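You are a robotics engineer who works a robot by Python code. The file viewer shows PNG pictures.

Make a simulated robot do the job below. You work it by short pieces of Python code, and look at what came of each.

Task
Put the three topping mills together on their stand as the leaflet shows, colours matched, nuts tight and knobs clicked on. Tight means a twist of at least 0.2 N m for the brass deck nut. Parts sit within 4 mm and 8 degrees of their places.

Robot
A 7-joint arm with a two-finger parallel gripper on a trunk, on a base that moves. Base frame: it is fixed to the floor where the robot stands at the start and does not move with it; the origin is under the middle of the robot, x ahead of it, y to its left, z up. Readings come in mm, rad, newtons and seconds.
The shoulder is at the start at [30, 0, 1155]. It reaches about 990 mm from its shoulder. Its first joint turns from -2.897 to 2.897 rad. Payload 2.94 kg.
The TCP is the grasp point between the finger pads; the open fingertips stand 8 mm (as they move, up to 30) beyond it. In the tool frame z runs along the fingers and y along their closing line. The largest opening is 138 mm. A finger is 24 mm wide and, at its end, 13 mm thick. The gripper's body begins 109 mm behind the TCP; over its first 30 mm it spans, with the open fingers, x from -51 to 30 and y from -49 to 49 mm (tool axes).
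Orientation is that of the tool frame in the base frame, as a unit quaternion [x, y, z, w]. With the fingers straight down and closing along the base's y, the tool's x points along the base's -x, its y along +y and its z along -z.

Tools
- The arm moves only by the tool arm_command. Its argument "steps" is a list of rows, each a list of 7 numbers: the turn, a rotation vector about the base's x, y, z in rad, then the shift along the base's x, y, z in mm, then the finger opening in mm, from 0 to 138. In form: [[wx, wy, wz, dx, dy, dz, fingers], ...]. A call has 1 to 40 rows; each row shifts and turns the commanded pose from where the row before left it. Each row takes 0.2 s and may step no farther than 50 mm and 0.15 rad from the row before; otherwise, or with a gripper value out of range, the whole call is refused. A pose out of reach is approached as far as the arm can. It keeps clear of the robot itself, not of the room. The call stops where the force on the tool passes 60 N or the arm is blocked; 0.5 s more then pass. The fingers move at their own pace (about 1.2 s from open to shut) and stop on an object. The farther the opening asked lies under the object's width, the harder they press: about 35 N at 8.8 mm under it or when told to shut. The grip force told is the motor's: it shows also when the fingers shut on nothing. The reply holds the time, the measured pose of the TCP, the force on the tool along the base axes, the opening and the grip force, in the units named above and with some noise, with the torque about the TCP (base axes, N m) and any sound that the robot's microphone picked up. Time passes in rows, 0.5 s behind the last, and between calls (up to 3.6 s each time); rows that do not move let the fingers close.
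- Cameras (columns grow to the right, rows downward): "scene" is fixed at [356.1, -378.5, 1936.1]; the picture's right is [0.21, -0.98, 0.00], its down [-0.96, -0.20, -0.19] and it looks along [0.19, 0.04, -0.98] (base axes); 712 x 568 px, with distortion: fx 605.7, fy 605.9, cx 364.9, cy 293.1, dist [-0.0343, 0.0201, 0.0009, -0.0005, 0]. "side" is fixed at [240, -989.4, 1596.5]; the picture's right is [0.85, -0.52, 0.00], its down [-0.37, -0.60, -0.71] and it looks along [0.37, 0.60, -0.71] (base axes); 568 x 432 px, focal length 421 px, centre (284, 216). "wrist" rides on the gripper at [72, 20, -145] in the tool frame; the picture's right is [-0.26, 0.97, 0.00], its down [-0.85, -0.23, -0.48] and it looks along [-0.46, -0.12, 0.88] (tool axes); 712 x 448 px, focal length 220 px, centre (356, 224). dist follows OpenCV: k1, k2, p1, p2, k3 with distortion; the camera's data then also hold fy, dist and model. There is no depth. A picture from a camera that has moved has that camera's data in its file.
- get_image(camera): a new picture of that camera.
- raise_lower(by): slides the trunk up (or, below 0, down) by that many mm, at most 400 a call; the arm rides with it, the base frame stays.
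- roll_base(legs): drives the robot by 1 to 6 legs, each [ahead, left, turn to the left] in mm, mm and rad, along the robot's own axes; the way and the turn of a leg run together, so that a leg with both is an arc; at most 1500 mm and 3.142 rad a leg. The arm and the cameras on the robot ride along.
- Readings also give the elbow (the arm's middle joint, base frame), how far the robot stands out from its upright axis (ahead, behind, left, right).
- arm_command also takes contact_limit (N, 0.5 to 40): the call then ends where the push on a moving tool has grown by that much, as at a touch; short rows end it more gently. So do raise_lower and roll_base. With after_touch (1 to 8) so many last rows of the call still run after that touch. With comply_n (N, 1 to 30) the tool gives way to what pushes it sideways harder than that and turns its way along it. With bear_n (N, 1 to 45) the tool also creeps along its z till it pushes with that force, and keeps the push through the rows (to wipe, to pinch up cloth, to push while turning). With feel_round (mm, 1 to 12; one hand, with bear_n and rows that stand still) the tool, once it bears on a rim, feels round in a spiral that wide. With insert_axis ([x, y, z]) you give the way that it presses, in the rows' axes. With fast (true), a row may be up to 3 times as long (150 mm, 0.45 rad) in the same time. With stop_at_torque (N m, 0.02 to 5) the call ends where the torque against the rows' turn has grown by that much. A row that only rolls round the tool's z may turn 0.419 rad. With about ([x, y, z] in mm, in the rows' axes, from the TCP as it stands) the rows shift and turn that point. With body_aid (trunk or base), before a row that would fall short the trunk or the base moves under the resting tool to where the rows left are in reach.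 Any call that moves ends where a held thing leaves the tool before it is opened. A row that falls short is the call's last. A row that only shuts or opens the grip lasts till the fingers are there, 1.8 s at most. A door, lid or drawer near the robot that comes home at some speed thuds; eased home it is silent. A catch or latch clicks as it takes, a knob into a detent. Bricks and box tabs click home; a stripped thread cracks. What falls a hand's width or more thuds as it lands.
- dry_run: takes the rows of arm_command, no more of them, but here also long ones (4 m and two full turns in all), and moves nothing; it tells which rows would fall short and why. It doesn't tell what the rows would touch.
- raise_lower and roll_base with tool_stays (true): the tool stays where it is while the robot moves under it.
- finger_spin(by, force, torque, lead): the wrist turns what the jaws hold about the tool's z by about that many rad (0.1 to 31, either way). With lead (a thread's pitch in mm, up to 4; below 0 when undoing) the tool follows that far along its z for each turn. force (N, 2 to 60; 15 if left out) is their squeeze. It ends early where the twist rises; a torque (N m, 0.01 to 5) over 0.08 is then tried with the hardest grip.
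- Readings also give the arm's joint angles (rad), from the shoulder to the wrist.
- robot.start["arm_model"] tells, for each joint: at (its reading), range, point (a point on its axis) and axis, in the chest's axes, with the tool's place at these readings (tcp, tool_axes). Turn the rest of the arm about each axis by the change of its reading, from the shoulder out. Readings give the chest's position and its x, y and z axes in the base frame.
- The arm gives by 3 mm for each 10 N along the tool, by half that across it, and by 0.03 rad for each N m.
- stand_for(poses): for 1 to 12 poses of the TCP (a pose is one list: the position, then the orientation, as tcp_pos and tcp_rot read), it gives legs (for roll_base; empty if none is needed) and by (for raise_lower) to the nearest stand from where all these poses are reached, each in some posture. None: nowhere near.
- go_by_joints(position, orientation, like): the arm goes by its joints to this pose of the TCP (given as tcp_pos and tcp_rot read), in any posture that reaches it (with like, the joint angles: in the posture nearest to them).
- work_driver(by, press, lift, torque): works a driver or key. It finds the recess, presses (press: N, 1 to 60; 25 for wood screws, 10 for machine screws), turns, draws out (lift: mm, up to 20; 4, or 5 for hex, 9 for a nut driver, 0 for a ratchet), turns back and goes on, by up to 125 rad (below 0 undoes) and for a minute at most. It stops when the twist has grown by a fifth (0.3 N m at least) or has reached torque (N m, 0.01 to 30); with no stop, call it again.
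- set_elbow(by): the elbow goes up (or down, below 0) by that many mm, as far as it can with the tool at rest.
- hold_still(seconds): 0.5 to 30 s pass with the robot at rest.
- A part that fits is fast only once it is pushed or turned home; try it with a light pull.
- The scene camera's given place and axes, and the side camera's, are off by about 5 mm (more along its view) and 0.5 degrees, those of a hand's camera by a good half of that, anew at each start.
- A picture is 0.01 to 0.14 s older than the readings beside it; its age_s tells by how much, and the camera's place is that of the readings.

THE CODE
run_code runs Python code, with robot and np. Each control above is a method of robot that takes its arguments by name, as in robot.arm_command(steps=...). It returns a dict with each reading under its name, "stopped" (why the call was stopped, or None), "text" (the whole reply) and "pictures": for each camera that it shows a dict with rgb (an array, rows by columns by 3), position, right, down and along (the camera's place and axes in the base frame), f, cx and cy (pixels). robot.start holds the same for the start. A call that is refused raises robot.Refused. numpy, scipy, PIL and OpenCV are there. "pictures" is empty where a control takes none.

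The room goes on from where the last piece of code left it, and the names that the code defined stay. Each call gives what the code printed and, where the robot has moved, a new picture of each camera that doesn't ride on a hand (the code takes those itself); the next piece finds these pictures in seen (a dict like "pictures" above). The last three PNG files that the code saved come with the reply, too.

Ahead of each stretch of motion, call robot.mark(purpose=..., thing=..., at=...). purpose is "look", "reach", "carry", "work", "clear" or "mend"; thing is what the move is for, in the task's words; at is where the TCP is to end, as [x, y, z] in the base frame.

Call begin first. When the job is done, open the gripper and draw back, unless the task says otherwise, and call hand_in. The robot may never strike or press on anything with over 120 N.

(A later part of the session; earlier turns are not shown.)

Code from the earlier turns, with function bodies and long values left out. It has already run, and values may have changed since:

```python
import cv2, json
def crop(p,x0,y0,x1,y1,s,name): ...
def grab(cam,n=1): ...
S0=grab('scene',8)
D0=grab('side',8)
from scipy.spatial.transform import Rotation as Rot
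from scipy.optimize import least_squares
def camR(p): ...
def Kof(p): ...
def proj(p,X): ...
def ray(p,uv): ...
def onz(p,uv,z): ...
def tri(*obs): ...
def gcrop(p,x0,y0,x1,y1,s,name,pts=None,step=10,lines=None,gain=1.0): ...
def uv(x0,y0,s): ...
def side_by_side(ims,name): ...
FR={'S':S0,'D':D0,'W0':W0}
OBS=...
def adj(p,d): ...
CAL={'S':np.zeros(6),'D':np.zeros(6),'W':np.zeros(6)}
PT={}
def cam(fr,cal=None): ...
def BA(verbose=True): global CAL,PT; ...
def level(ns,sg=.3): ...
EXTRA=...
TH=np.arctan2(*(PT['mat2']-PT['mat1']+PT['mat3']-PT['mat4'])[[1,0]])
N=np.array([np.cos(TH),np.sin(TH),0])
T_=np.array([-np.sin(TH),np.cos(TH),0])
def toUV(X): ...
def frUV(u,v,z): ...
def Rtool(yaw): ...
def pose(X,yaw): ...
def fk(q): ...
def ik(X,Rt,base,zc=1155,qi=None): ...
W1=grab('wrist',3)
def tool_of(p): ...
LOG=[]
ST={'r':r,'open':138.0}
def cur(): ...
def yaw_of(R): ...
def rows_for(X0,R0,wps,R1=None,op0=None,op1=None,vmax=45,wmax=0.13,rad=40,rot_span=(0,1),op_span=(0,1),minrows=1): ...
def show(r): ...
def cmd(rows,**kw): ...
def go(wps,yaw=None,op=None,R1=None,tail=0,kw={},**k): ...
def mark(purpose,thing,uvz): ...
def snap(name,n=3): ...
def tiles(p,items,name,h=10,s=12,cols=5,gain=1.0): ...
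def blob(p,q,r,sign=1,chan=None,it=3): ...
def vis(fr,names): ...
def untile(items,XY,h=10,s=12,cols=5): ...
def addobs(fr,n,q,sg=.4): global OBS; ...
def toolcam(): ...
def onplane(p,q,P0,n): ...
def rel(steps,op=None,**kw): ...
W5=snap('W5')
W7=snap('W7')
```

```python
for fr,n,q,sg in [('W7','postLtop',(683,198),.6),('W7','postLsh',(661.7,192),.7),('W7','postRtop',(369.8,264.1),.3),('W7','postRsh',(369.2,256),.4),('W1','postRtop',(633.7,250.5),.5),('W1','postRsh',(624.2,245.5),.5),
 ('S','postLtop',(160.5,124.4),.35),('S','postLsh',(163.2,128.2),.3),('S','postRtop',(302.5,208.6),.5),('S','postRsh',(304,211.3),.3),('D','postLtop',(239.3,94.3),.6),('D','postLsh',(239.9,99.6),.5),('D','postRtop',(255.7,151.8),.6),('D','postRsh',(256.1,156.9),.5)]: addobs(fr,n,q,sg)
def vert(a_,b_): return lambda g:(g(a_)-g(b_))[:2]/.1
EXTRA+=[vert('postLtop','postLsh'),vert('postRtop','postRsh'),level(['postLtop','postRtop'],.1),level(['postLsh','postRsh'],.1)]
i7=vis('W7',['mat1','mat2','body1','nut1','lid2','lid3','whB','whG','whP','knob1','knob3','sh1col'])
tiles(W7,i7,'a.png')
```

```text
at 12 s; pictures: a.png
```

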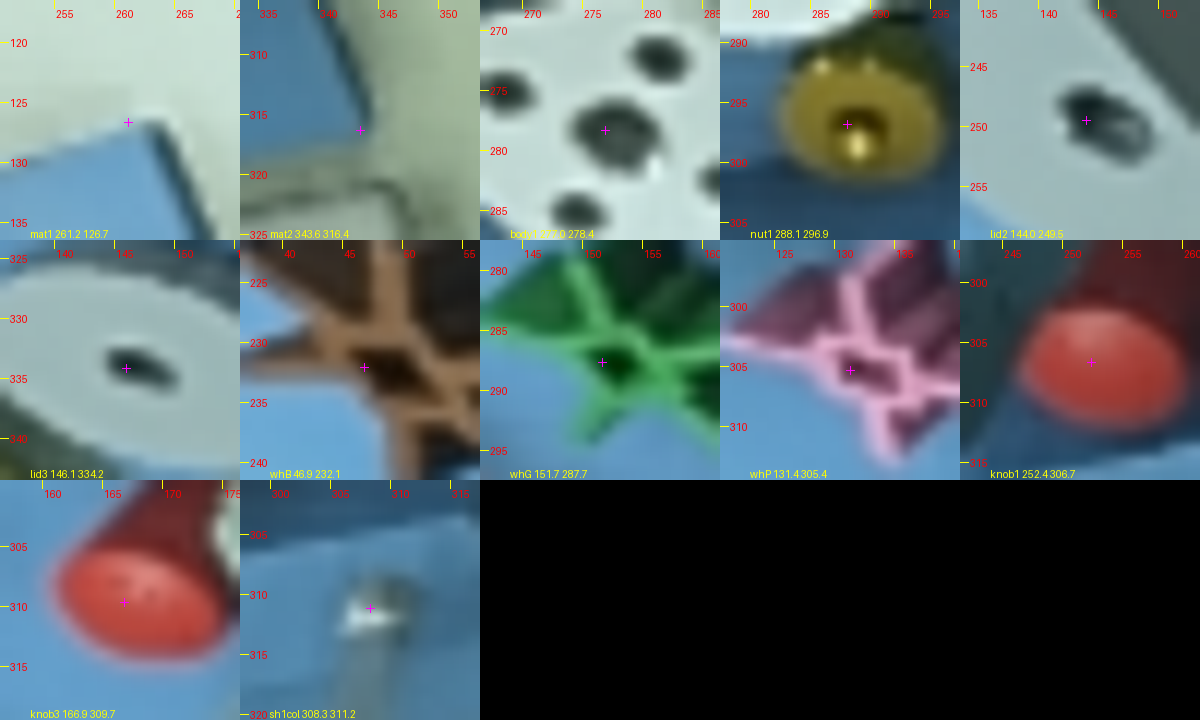

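```python
for XY,sg in [((149,124),.5),((372,135),.7),((616,133),.3),((860,127),.5),((1108,126),.4),((141,370),.4),((388,372),.5),((617,362),.5),((871,371),.5),((1104,368),.6),((141,605),.6)]:
    addobs('W7',*untile(i7,XY),sg)
import inspect
FP=[.6,.6,.6,.002,.002,.002]
FRD={}
def BA(verbose=True):
    global CAL,PT
    cnt={}
    for o in OBS: cnt[o[1]]=cnt.get(o[1],0)+1
    names=[n for n in cnt if cnt[n]>=2]
    wf=sorted({o[0] for o in OBS if o[0][0]=='W'})
    for n in names:
        if n not in PT: PT[n]=tri(*[(cam(o[0]),o[2]) for o in OBS if o[1]==n])[0]
    ix={n:i for i,n in enumerate(names)}
    byf={}
    for o in OBS:
        if o[1] in ix: byf.setdefault(o[0],[]).append(o)
    x0=np.r_[CAL['S'],CAL['D'],CAL['W'],np.concatenate([FRD.get(f,np.zeros(6)) for f in wf]),np.concatenate([PT[n] for n in names])]
    pr=np.r_[[5,5,8,.009,.009,.009]*2,[2.5,2.5,3,.005,.005,.005],FP*len(wf)]
    def res(x,rep=False):
        cal={'S':x[:6],'D':x[6:12],'W':x[12:18]}; X=x[len(pr):].reshape(-1,3); out=[x[:len(pr)]/pr]
        for f,os_ in byf.items():
            p=cam(f,cal)
            if f in wf: p=adj(p,x[18+6*wf.index(f):24+6*wf.index(f)])
            e=proj(p,X[[ix[o[1]] for o in os_]])-np.array([o[2] for o in os_])
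            if rep: print(f,'rms',np.sqrt((e**2).mean()).round(2),[(o[1],ee.round(1)) for o,ee in zip(os_,e) if np.abs(ee).max()>2.2*o[3]])
            out.append((e/np.array([o[3] for o in os_])[:,None]).ravel())
        g=lambda n:X[ix[n]]
        for fn in EXTRA: out.append(np.atleast_1d(fn(g)))
        return np.concatenate(out)
    s=least_squares(res,x0,loss='soft_l1',x_scale='jac',max_nfev=40)
    x=s.x; CAL={'S':x[:6],'D':x[6:12],'W':x[12:18]}
    for n in names: PT[n]=x[len(pr):].reshape(-1,3)[ix[n]]
    for i,f in enumerate(wf): FRD[f]=x[18+6*i:24+6*i]
    if verbose:
        res(x,True)
        for k,v in CAL.items(): print(k,v[:3],np.degrees(v[3:]))
        for f in wf: print(f,FRD[f][:3],np.degrees(FRD[f][3:]))
BA()
for n in ['postLtop','postLsh','postRtop','postRsh','deckh1','deckh2','mat1','st_c1','st_c4']: print(n,toUV(PT[n]))
tc=toolcam()
for y in (150,-150):
    q=proj(tc,[0,y,-2])[0]; q2=blob(W7,q,11); print(q2,onplane(tc,q2,[0,0,-2.3],[0,0,1]))
for l in LOG: print(toUV(l[0]),toUV(l[2]['tcp_pos'])-toUV(l[0]),np.degrees(toUV((Rot.from_quat(l[2]['tcp_rot'])*Rot.from_matrix(l[1]).inv()).as_rotvec())))
```

```text
S rms 0.17 []
D rms 0.21 []
W0 rms 0.5 [('st_c3', array([0.6, 2.2]))]
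W1 rms 0.21 []
W2 rms 0.2 []
W3 rms 0.18 []
W7 rms 0.15 []
S [-4.36  2.87  3.93] [0.74 0.4  0.32]
D [-1.57 -1.26  0.92] [ 0.1  -0.53  0.23]
W [0.35 3.28 1.15] [0.11 0.19 0.17]
W0 [ 0.15  0.09 -0.5 ] [ 0.1  -0.02  0.02]
W1 [0.16 0.02 0.15] [-0.05 -0.05 -0.03]
W2 [ 0.06 -0.06 -0.13] [-0.03 -0.02  0.03]
W3 [-0.13  0.02  1.04] [ 0.01  0.03 -0.  ]
W7 [-0.22  0.05 -0.11] [0.   0.1  0.01]
postLtop [673.97 335.99 941.32]
postLsh [673.97 335.99 925.42]
postRtop [677.24  36.76 941.31]
postRsh [677.25  36.75 925.43]
deckh1 [ 552.87 -109.91  826.08]
deckh2 [ 553.75 -409.5   826.01]
mat1 [514.07 -70.94 806.82]
st_c1 [607.27 351.5  814.68]
st_c4 [607.84  17.56 814.75]
[579.21 162.95] [ -0.22 148.36  -2.3 ]
[178.59 258.49] [   0.34 -149.71   -2.3 ]
[ 557.02 -257.39  930.55] [ 0.15 -0.89 -0.65] [ 0.02 -0.02 -0.04]
[ 551.02 -258.53  848.55] [ 0.35 -0.15 -0.75] [-0.17  0.01 -0.1 ]
[ 553.43 -261.3   834.49] [ 2.16 -0.53 -2.09] [-0.15 -0.    0.02]
[ 552.91 -259.49  824.71] [ 0.6  -0.12 -1.41] [-0.    0.05  0.07]
[ 554.2  -259.73  824.33] [-1.19 -0.27  0.27] [0.01 0.04 0.07]
[591.41  44.87 990.42] [ 0.49 -0.49  0.08] [-0.03  0.11 -0.13]
at 12 s; pictures: none, as the robot has not moved
```

```python
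ST['cmd']=frUV(593.86+.7,43.63-1.5,990.2)
def cmd(rows,**kw):
    r=robot.arm_command(steps=rows,**kw); ST['open']=rows[-1][6]
    tot=np.sum(np.array(rows)[:,3:6],0)
    show(r)
    if r['stopped'] is None and not any(k in kw for k in('bear_n','comply_n','about')):
        ST['cmd']=ST['cmd']+tot
        for w in rows: ST['cmdR']=Rot.from_rotvec(w[:3]).as_matrix()@ST['cmdR']
    else: ST['cmd']=ST['X'].copy(); ST['cmdR']=ST['R'].copy()
    print('    meas-cmd',toUV(ST['X']-ST['cmd']),np.degrees(toUV(Rot.from_matrix(ST['R']@ST['cmdR'].T).as_rotvec())))
    return r
ST['cmdR']=Rtool(TH+np.radians(0.1)).as_matrix()
def go(wps,yaw=None,op=None,R1=None,tail=0,kw={},**k):
    X,R=ST['cmd'],ST['cmdR']
    if yaw is not None: R1=Rtool(TH+np.radians(yaw)).as_matrix()
    op=ST['open'] if op is None else op
    rows=rows_for(X,R,[frUV(*w) for w in wps],R1,k.pop('op0',ST['open']),op,**k)
    rows+=[[0,0,0,0,0,0,float(op)]]*tail
    return cmd(rows,**kw)
go([(699,186,985)],yaw=0.3)
W8=snap('W8'); crop(W8,0,0,712,448,2,'a.png')
i8=vis('W8',['postLtop','postLsh','postRtop','postRsh','st_c1','st_c4','mat1'])
tiles(W8,i8,'b.png',h=15,s=10,cols=4)
```

```text
t 13.1 stop: None | uvz [697.47 190.2  989.09] read [697.21 190.09 986.9 ] yaw-TH 0.12 tilt [-0.27  0.16] F [ 1.23  0.13 -2.2 ] Tq [-0.02 -0.03  0.03] open 133.8 grip 34.4
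    ["joints allow a turn about the tool's z of: [2.967, -4.189]"]
    meas-cmd [-1.53  4.2   4.09] [-0.27  0.16 -0.18]
at 13 s; pictures: scene, side, a.png, b.png
```

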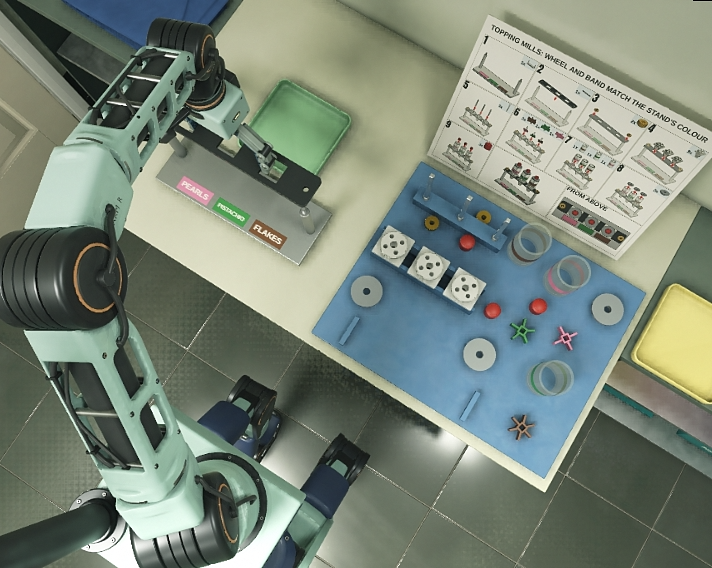

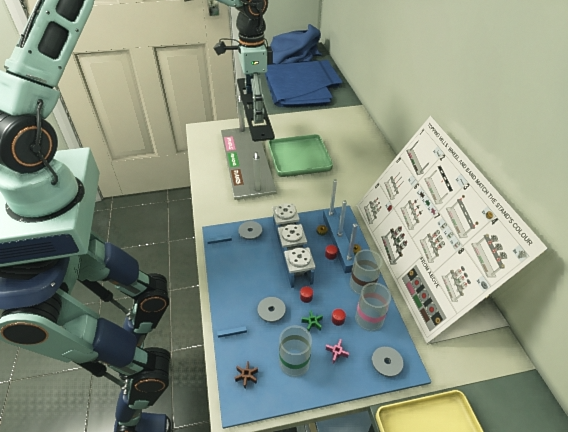

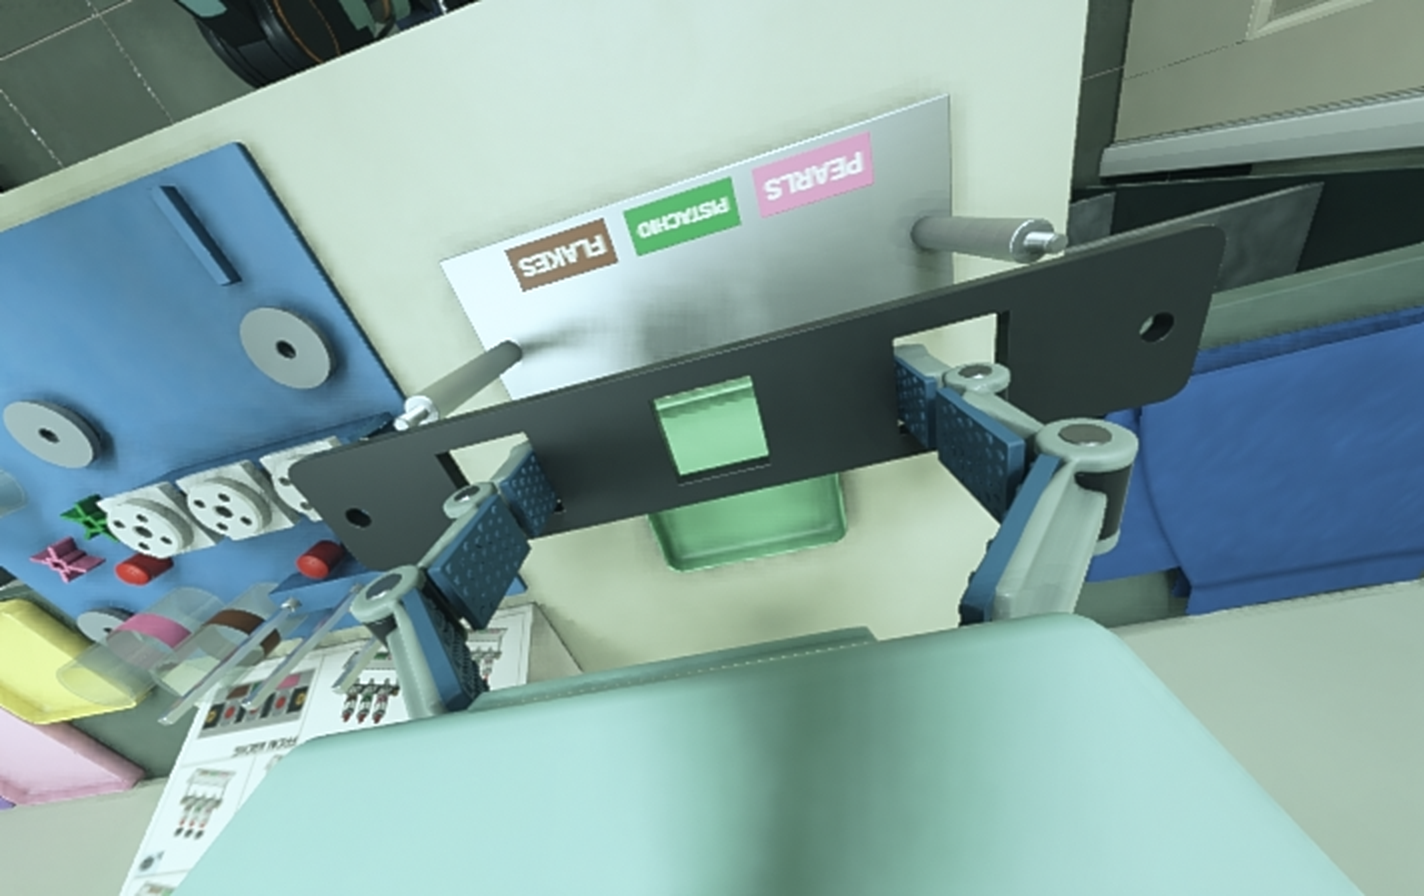

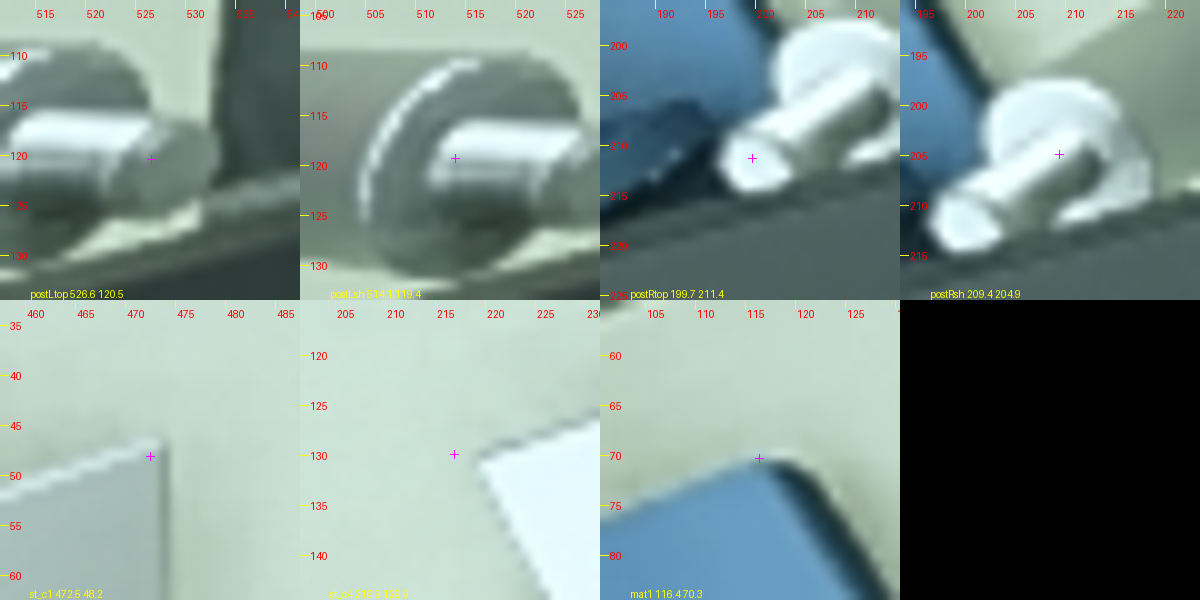

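```python
print(ST['r']['text'])
for XY,sg in [((166,168),.4),((468,167),.4),((755,166),.4),((1067,152),.5),((165,438),.5),((479,459),.5),((765,461),.6)]:
    addobs('W8',*untile(i8,XY,h=15,s=10,cols=4),sg)
for n,r_ in [('lid1',8),('lid2',8)]:
    q=proj(cam('W8'),PT[n])[0]; q2=blob(W8,q,r_); print(n,q,q2); addobs('W8',n,q2,.5)
BA()
for n in ['postLtop','postLsh','postRtop','postRsh','deckh1','deckh2','mat1','st_c1','st_c4']: print(n,toUV(PT[n]))
tc=toolcam()
def camf(fr): return adj(cam(fr),FRD.get(fr,np.zeros(6)))
for y in (150,-150):
    q=proj(tc,[0,y,-2])[0]; q2=blob(W8,q,11); print(q2,onplane(tc,q2,[0,0,-1.8],[0,0,1]))
print(toUV(cur()[0]))
```

```text
time: 13.1
tcp_pos: [720.3, -58.4, 986.9]
tcp_rot: [0.172, 0.985, -0.001, -0.003]
ft_force: [1.2, -0.3, -2.2]
torque: [-0.03, -0.02, 0.03]
opening: 133.8
grip_force: 34.4
joint angles: [-0.822, 0.726, -0.396, 1.417, 0.295, 1.065, 0.37]
elbow: [401.2, -75.8, 1404.3]
joints allow a turn about the tool's z of: [2.967, -4.189]
trunk travel left (down, up): [-375.0, 79.0]
robot x, y, heading: [132.2, -175.0, -0.344]
stands out: [565.0, 283.0, 398.0, 283.0]
chest position: [135.3, -174.7, 1155.4]
chest axes: [[0.9409, -0.3387, 0.0], [0.3387, 0.9409, 0.0], [0.0, 0.0, 1.0]]
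lid1 [141.56 173.73] [142.34 174.26]
lid2 [ 23.82 217.05] [ 23.76 217.26]
S rms 0.22 [('st_c1', array([-0.6,  0.9]))]
D rms 0.19 []
W0 rms 0.49 [('st_c3', array([0.6, 2. ]))]
W1 rms 0.2 []
W2 rms 0.25 []
W3 rms 0.18 []
W7 rms 0.15 []
W8 rms 0.24 []
S [-2.76  3.51  2.92] [0.68 0.5  0.3 ]
D [-1.52 -1.34  0.85] [ 0.1  -0.54  0.21]
W [0.7  3.03 1.22] [0.11 0.17 0.15]
W0 [ 0.16  0.08 -0.56] [ 0.11 -0.02  0.02]
W1 [0.11 0.   0.12] [-0.06 -0.04 -0.03]
W2 [ 0.1  -0.05 -0.04] [-0.03 -0.01  0.04]
W3 [-0.11  0.02  1.2 ] [0.01 0.02 0.  ]
W7 [-0.05  0.19 -0.25] [ 0.01  0.08 -0.01]
W8 [-0.17 -0.13  0.08] [-0.01  0.01  0.  ]
postLtop [674.7  337.37 941.22]
postLsh [674.7  337.37 925.04]
postRtop [677.53  37.36 941.22]
postRsh [677.54  37.37 925.04]
deckh1 [ 553.02 -109.27  825.6 ]
deckh2 [ 553.79 -409.13  825.54]
mat1 [514.19 -70.23 806.31]
st_c1 [606.18 354.08 813.03]
st_c4 [608.63  19.54 813.02]
[579.28 162.87] [ -0.35 149.17  -1.8 ]
[178.51 258.37] [   0.43 -149.59   -1.8 ]
[697.47 190.2  989.09]
at 13 s; pictures: none, as the robot has not moved
```

```python
ST['cmd']=ST['X']-frUV(0,1,1)
go([(676.1,187.6,968),(676.1,187.6,951)],yaw=0.69,vmax=15,rad=10,tail=2)
print(toUV(cur()[0]))
W9=snap('W9')
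side_by_side([gcrop(W9,530,120,620,200,7,None,gain=1.5,pts=proj(cam('W9'),PT['postLtop'])),gcrop(W9,140,210,230,290,7,None,gain=1.5,pts=proj(cam('W9'),PT['postRtop']))],'a.png')
```

```text
t 14.5 stop: None | uvz [676.69 185.61 949.66] read [678.05 187.2  947.5 ] yaw-TH 0.70 tilt [-0.21  0.24] F [-0.61  0.52 -1.9 ] Tq [-0.03  0.02  0.05] open 133.8 grip 35.1
    ['mean force: [-0.3, 0.47, -1.29]', "joints allow a turn about the tool's z of: [3.142, -4.189]"]
    meas-cmd [ 0.59 -1.99 -1.34] [-0.21  0.24  0.01]
[676.69 185.61 949.66]
at 15 s; pictures: scene, side, a.png
```

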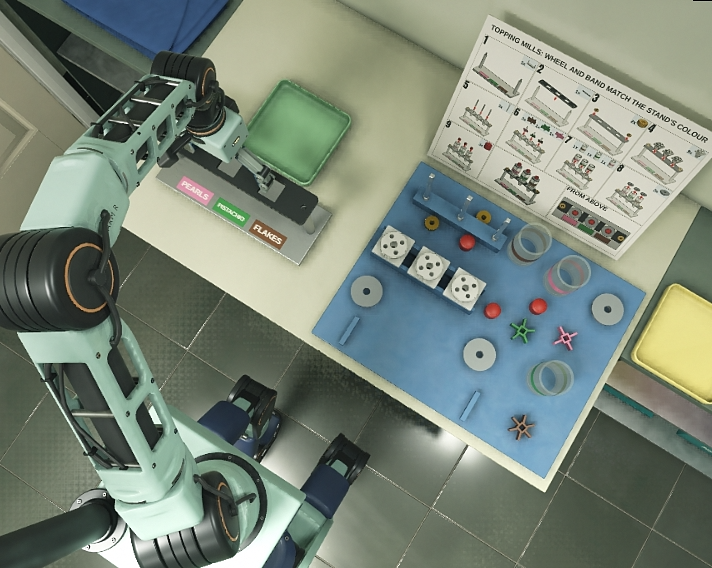

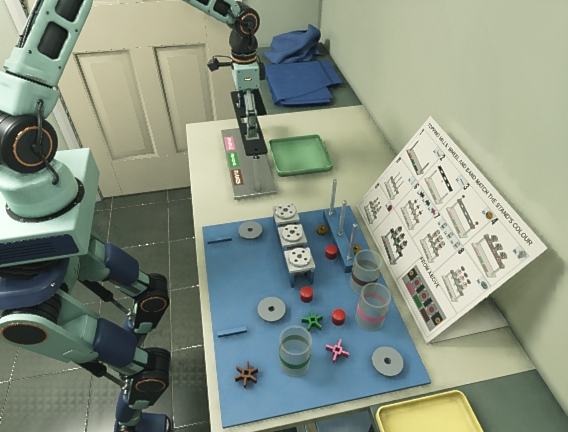

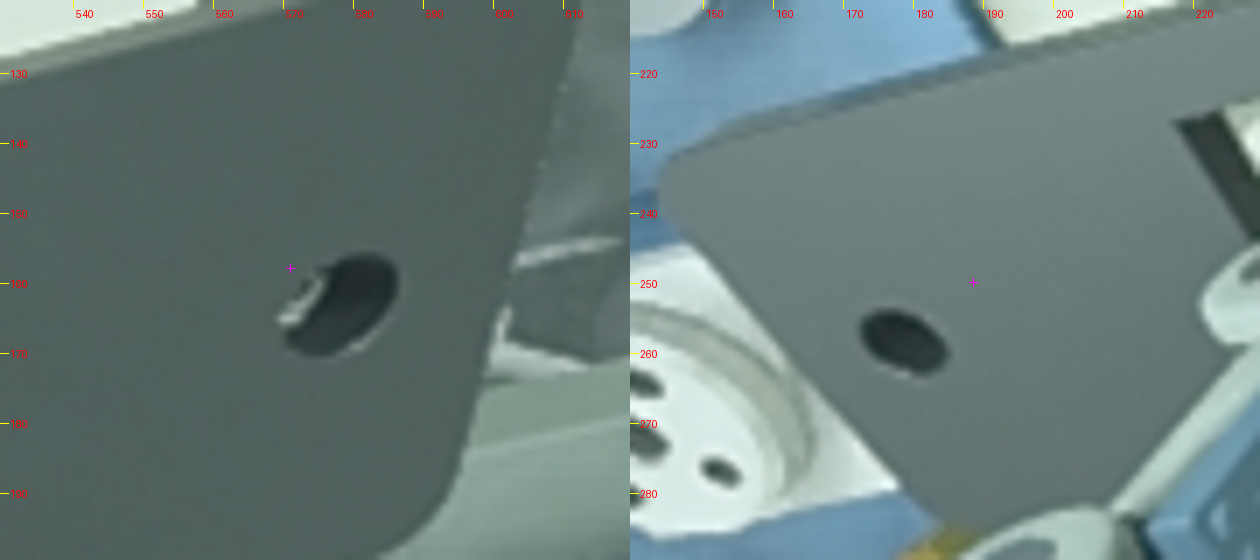

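```python
def gray(p): return p['f32'].mean(2).astype(np.float32)
def ortho(p,c,X0,half,res):
    g=np.arange(-half,half+1e-6,res); uu,vv=np.meshgrid(g,g)
    X=X0+uu.reshape(-1,1)*N+vv.reshape(-1,1)*T_
    q=proj(c,X).astype(np.float32).reshape(len(g),len(g),2)
    return cv2.remap(p['f32'].astype(np.float32),q[...,0],q[...,1],cv2.INTER_CUBIC)
def match(ref,cref,p,c,X0,half=12,srch=6,res=.5):
    A=ortho(ref,cref,X0,half,res); B=ortho(p,c,X0,half+srch,res)
    m=cv2.matchTemplate(B,A,cv2.TM_CCOEFF_NORMED); j,i=np.unravel_index(m.argmax(),m.shape)
    if not(0<i<m.shape[1]-1 and 0<j<m.shape[0]-1): return None,0
    di=(m[j,i-1]-m[j,i+1])/(2*(m[j,i-1]-2*m[j,i]+m[j,i+1])); dj=(m[j-1,i]-m[j+1,i])/(2*(m[j-1,i]-2*m[j,i]+m[j+1,i]))
    du=(i+di)*res-srch; dv=(j+dj)*res-srch
    return np.array([du,dv]),m[j,i]
a=uv(0,0,2)
LM={n:onz(camf('W8'),a(*q),813.0) for n,q in dict(fl1=(512,262),fl2=(607,240),pi1=(632,232),pi2=(735,203),pe1=(760,192),pe2=(868,158)).items()}
LM['lid1']=PT['lid1'];LM['mat1']=PT['mat1'];LM['st_c1']=PT['st_c1'];LM['st_c4']=PT['st_c4'];LM['lid2']=PT['lid2']
for n,X in LM.items(): print(n,toUV(X),match(W8,camf('W8'),W9,cam('W9'),X,half=16))
crop(W9,0,0,712,448,2,'a.png')
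```

```text
fl1 [621.78  67.59 813.  ] (array([ 0.15, -1.38]), np.float32(0.9836314))
fl2 [625.9  135.06 813.  ] (array([ 0.3 , -1.35]), np.float32(0.9751979))
pi1 [625.72 152.74 813.  ] (array([ 0.2 , -1.28]), np.float32(0.9781874))
pi2 [627.14 222.07 813.  ] (array([ 0.16, -1.19]), np.float32(0.96614516))
pe1 [625.35 238.75 813.  ] (array([ 0.17, -1.23]), np.float32(0.9210605))
pe2 [624.94 306.16 813.  ] (array([ 0.16, -1.01]), np.float32(0.96448994))
lid1 [ 632.4  -117.94  820.14] (array([ 0.15, -1.31]), np.float32(0.9868057))
mat1 [514.19 -70.23 806.31] (array([ 0.08, -0.9 ]), np.float32(0.9922095))
st_c1 [606.18 354.08 813.03] (array([-0.04, -1.31]), np.float32(0.9637127))
st_c4 [608.63  19.54 813.02] (array([ 0.11, -1.3 ]), np.float32(0.9709626))
lid2 [ 642.71 -356.42  820.17] (array([-1.41, -1.88]), np.float32(0.22496106))
at 15 s; pictures: a.png
```

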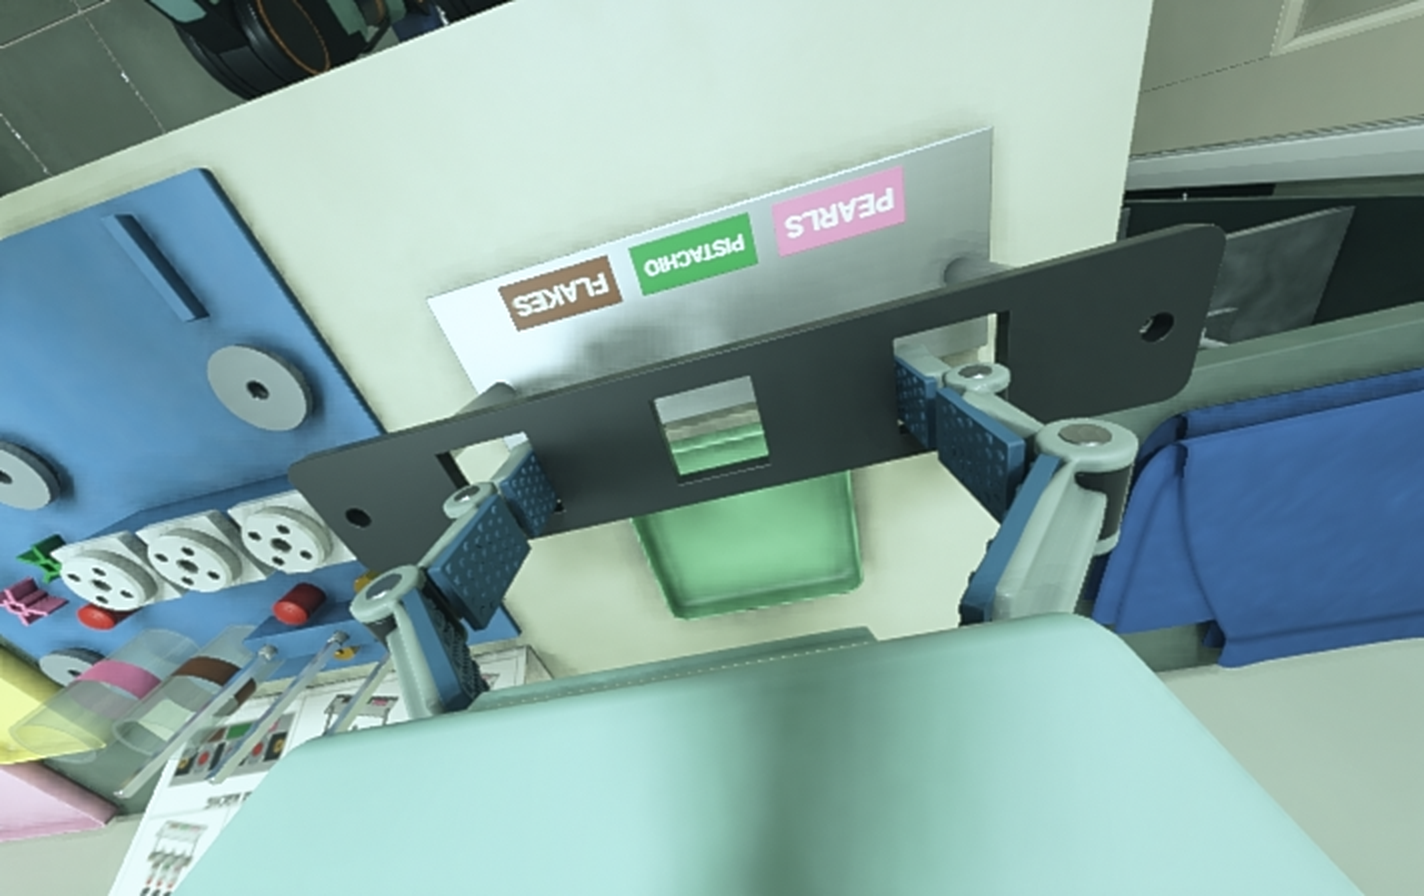

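```python
LMS={n:(X,'W8') for n,X in LM.items()}
def locate(fr,lms=None,verbose=True,half=14,thr=.85):
    p=FR[fr]; c=cam(fr); Xs=[];qs=[];used=[]
    for n,(X,ref) in (lms or LMS).items():
        q=proj(c,X)[0]
        if not(15<q[0]<697 and 15<q[1]<330) or (X-c['position'])@c['along']<0: continue
        d,sc=match(FR[ref],camf(ref),p,c,X,half=half)
        if d is not None and sc>thr: Xs.append(X); qs.append(proj(c,X+d[0]*N+d[1]*T_)[0]); used.append(n)
    if len(Xs)<2: print('locate failed',used); FRD[fr]=np.zeros(6); return tool_of(p)
    Xs=np.array(Xs);qs=np.array(qs)
    f=lambda d:np.r_[d/np.array([1,1,1,.002,.002,.002]),((proj(adj(c,d),Xs)-qs)/.2).ravel()]
    s=least_squares(f,np.zeros(6),loss='soft_l1',x_scale=[1,1,1,.002,.002,.002]); FRD[fr]=s.x
    X,R=toolf(fr)
    if verbose: print(fr,'located',toUV(X),'yaw %.2f'%np.degrees(yaw_of(R)-TH),'tilt',np.degrees(toUV(Rot.from_matrix(R@Rtool(yaw_of(R)).as_matrix().T).as_rotvec()))[:2],'n',len(Xs),'rms %.2f'%(np.sqrt(np.mean(f(s.x)[6:]**2))*.2))
    return X,R
def toolf(fr):
    c=camf(fr); t=toolcam(); R=camR(c).T@camR(t); return c['position']-R@t['position'],R
X,R=locate('W9')
for hh,n in [([-.35,149.5,3],'postLtop'),([.43,-149.9,3],'postRtop')]: print(toUV(PT[n]-(X+R@hh)))
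rel([(-0.4,0.8,-1),(0,0,-3),(0,0,-3),(0,0,-4),(0,0,-4),(0,0,-4),(0,0,-3),(0,0,-3)],contact_limit=4)
W10=snap('W10'); X,R=locate('W10')
side_by_side([gcrop(W10,530,120,620,200,7,None,gain=1.5,pts=proj(camf('W10'),PT['postLtop'])),gcrop(W10,140,210,230,290,7,None,gain=1.5,pts=proj(camf('W10'),PT['postRtop']))],'a.png')
```

```text
W9 located [676.72 186.84 949.52] yaw 0.69 tilt [-0.22  0.3 ] n 10 rms 0.09
[-0.54  1.05 -4.74]
[-0.56  0.43 -5.86]
t 16.5 stop: stopped in row 8: the force on the tool changed by as much as was asked; the commanded pose now lies on the row's line, as far along as the tool got | uvz [675.84 187.6  932.35] read [677.47 187.95 930.6 ] yaw-TH 0.72 tilt [0.32 0.11] F [-0.57  0.11  0.1 ] Tq [ 0.27 -0.02  0.12] open 133.8 grip 34.9
    ["joints allow a turn about the tool's z of: [3.142, -4.189]", "stopped in row 8: the force on the tool changed by as much as was asked; the commanded pose now lies on the row's line, as far along as the tool got"]
    meas-cmd [0. 0. 0.] [0. 0. 0.]
W10 located [676.64 188.54 932.27] yaw 0.75 tilt [0.23 0.2 ] n 10 rms 0.15
at 17 s; pictures: scene, side, a.png
```

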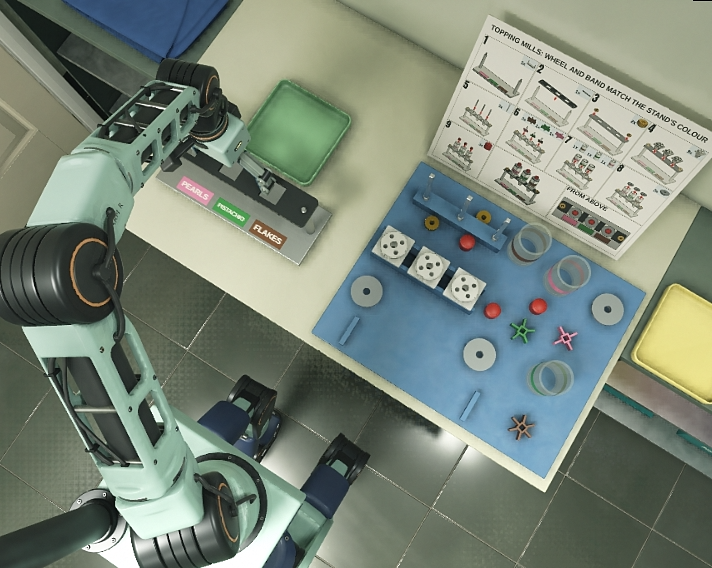

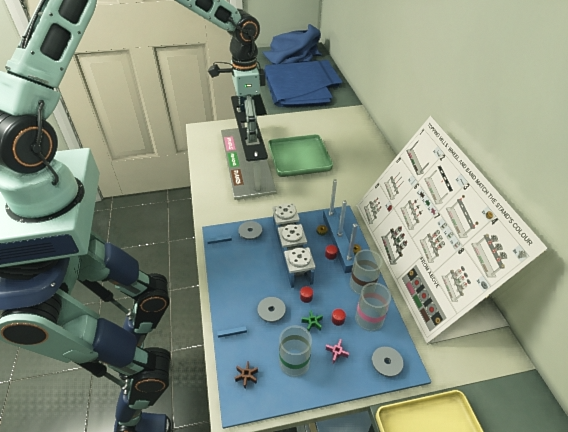

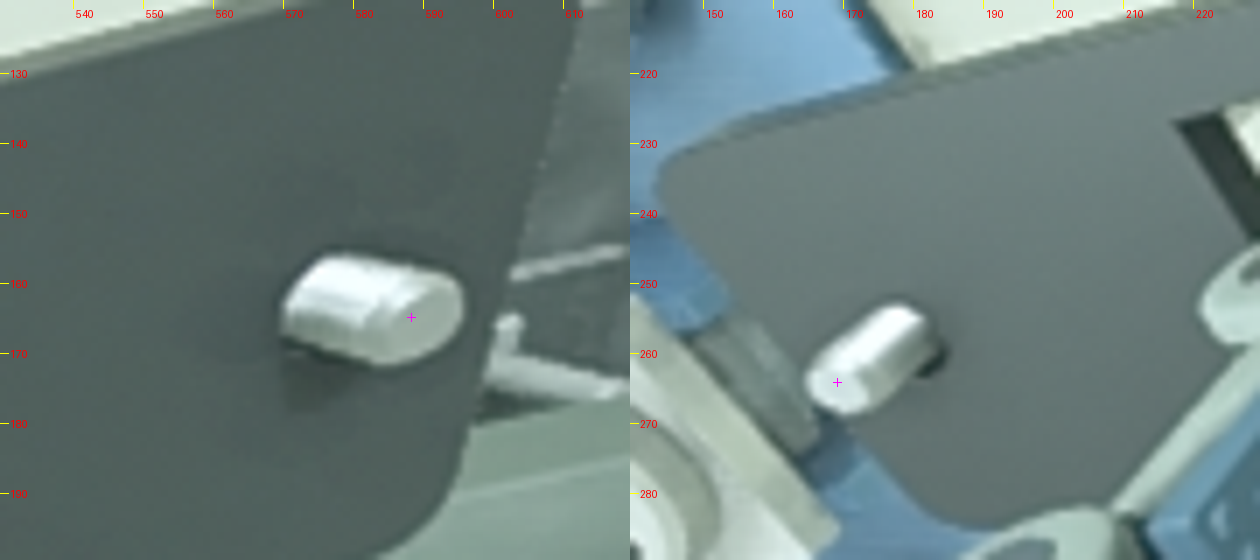

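```python
rel([(0,-0.5,-1.2),(0,0,-1.2)],contact_limit=6)
mark('clear','deck',(676,187,965))
rel([(0,0,0)],op=138)
W11=snap('W11'); X,R=locate('W11')
side_by_side([gcrop(W11,420,120,620,220,4,None,gain=1.5,pts=proj(camf('W11'),PT['postLtop'])),gcrop(W11,140,200,300,300,4,None,gain=1.5,pts=proj(camf('W11'),PT['postRtop']))],'a.png')
S1=grab('scene',4);D1=grab('side',4)
side_by_side([gcrop(D1,200,20,300,180,6,None),gcrop(S1,150,60,340,230,5,None)],'b.png')
```

```text
t 17.2 stop: None | uvz [675.16 187.92 932.81] read [677.01 188.63 930.9 ] yaw-TH 0.45 tilt [0.3  0.07] F [ 0.44 -1.22  0.8 ] Tq [ 0.43 -0.06 -0.06] open 133.8 grip 34.9
    ["joints allow a turn about the tool's z of: [3.142, -4.189]"]
    meas-cmd [-0.68  0.83  2.85] [-0.02 -0.04 -0.27]
t 17.8 stop: None | uvz [674.93 186.24 930.33] read [675.31 188.33 931.2 ] yaw-TH 0.47 tilt [-0.34  0.31] F [ 0.91  0.12 -1.1 ] Tq [ 0.06 -0.04  0.  ] open 138.1 grip 0.0
    ['mean force: [0.24, 0.11, 1.13]', "joints allow a turn about the tool's z of: [3.142, -4.189]"]
    meas-cmd [-0.91 -0.85  0.38] [-0.66  0.19 -0.25]
W11 located [675.58 187.9  930.5 ] yaw 0.50 tilt [-0.34  0.41] n 10 rms 0.14
at 18 s; pictures: scene, side, a.png, b.png
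```

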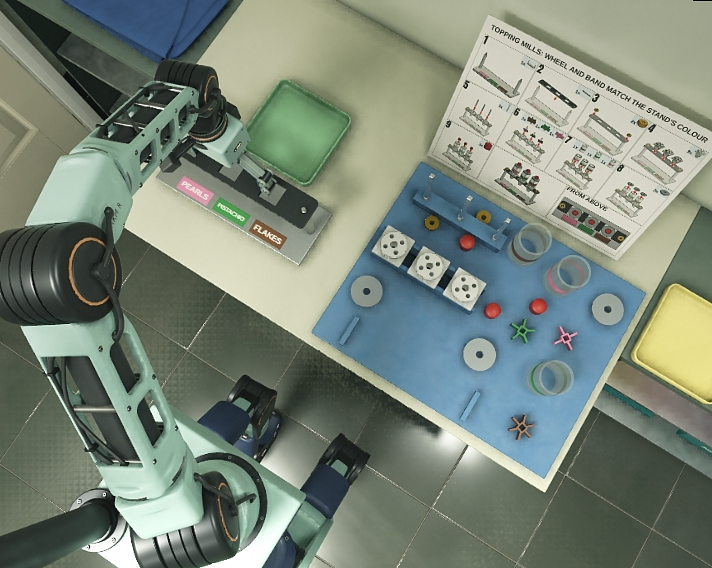

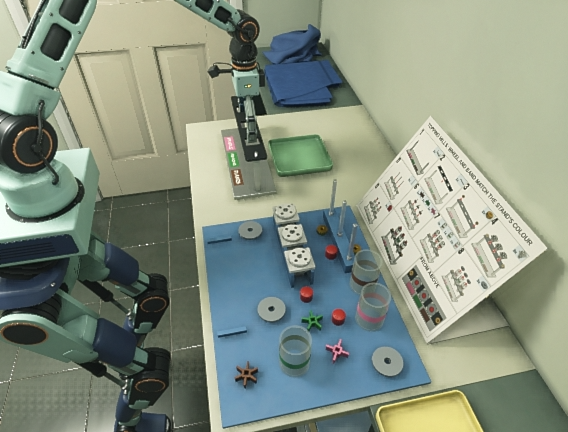

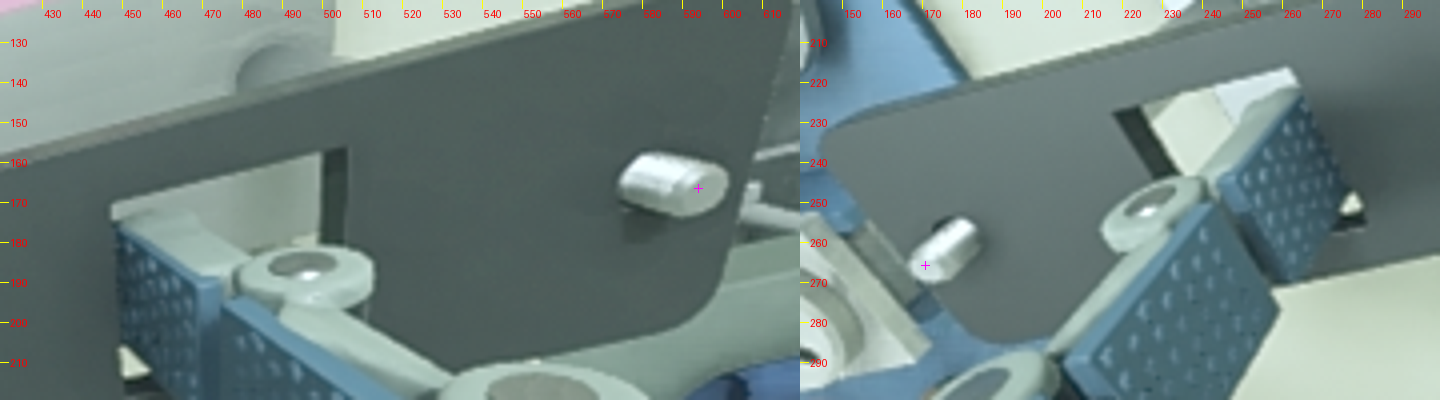

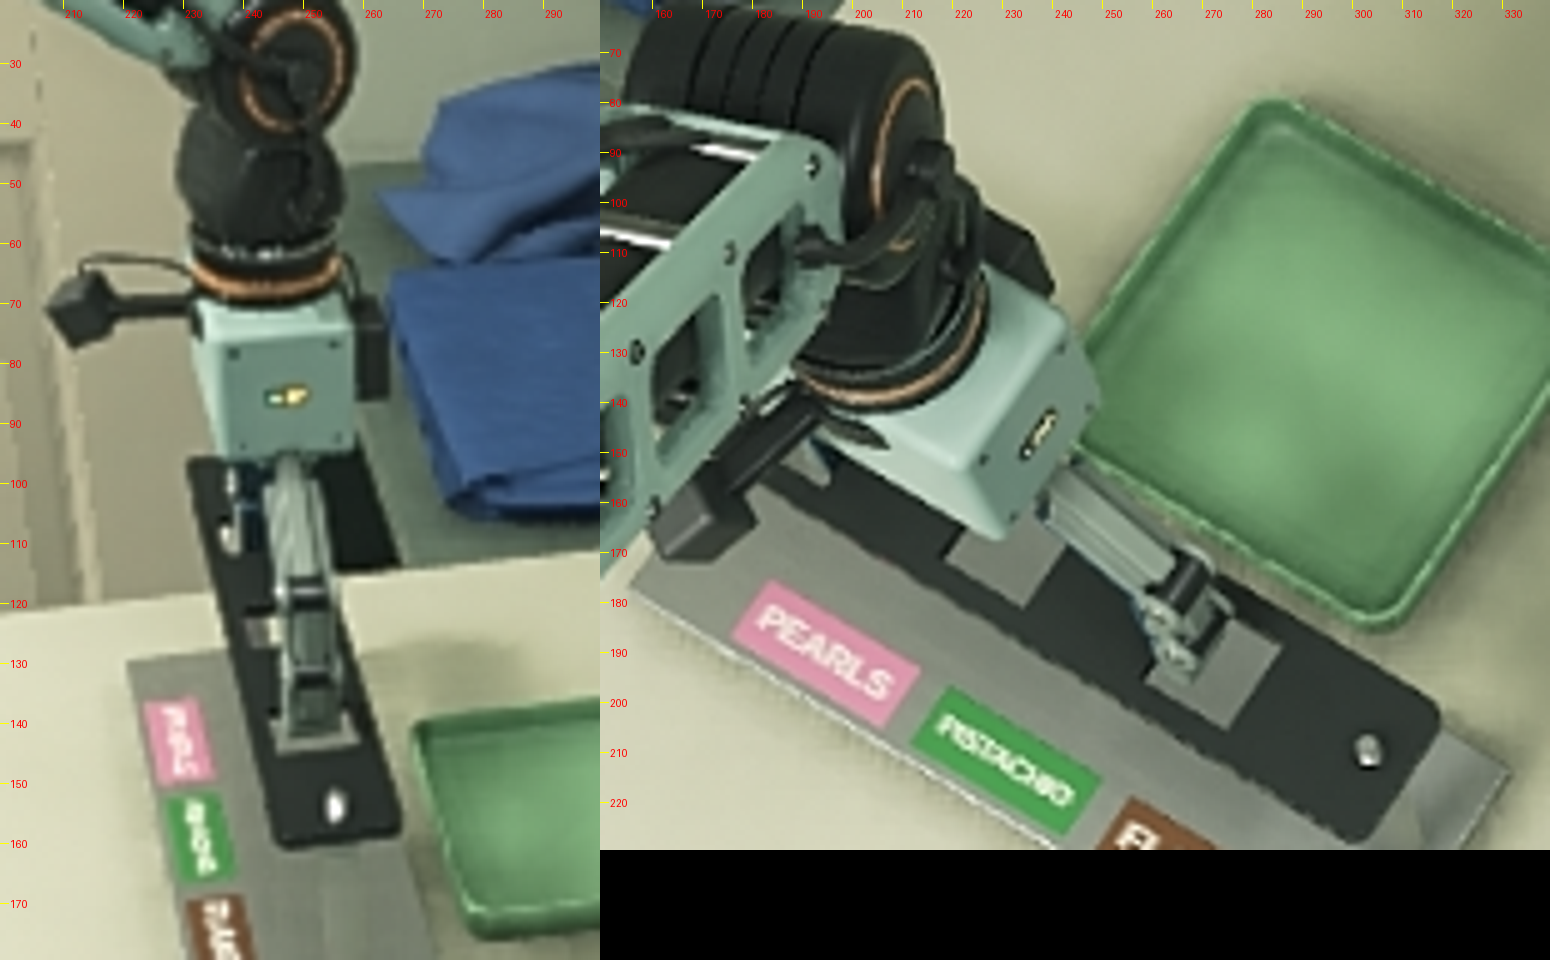

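```python
ST['cmd']=X.copy()
mark('reach','brass deck nut',(810,-154,844))
go([(675.6,187.9,1005),(790,-130,1005),(808,-154,905)],yaw=0,op=44,op_span=(0.13,0.7),rad=45)
W12=snap('W12'); crop(W12,0,0,712,448,2,'a.png')
i12=vis('W12',['nut1','nut2','body1','body2','body3','knob1','knob2','knob3','lid1','lid2','whG','whP','sh1col','sh2col','sh3col','sh1top','sh2top','sh3top','mat2','rackc'])
tiles(W12,i12,'b.png',h=15,s=9,cols=5)
```

```text
t 21.1 stop: None | uvz [ 808.59 -156.73  904.  ] read [ 808.86 -156.5   905.1 ] yaw-TH -0.14 tilt [-0.28 -0.  ] F [0.09 0.35 0.5 ] Tq [-0.01  0.02  0.04] open 44.0 grip 0.1
    ["joints allow a turn about the tool's z of: [3.665, -3.491]"]
    meas-cmd [ 0.59 -2.73 -1.  ] [-0.28 -0.   -0.14]
at 21 s; pictures: scene, side, a.png, b.png
```

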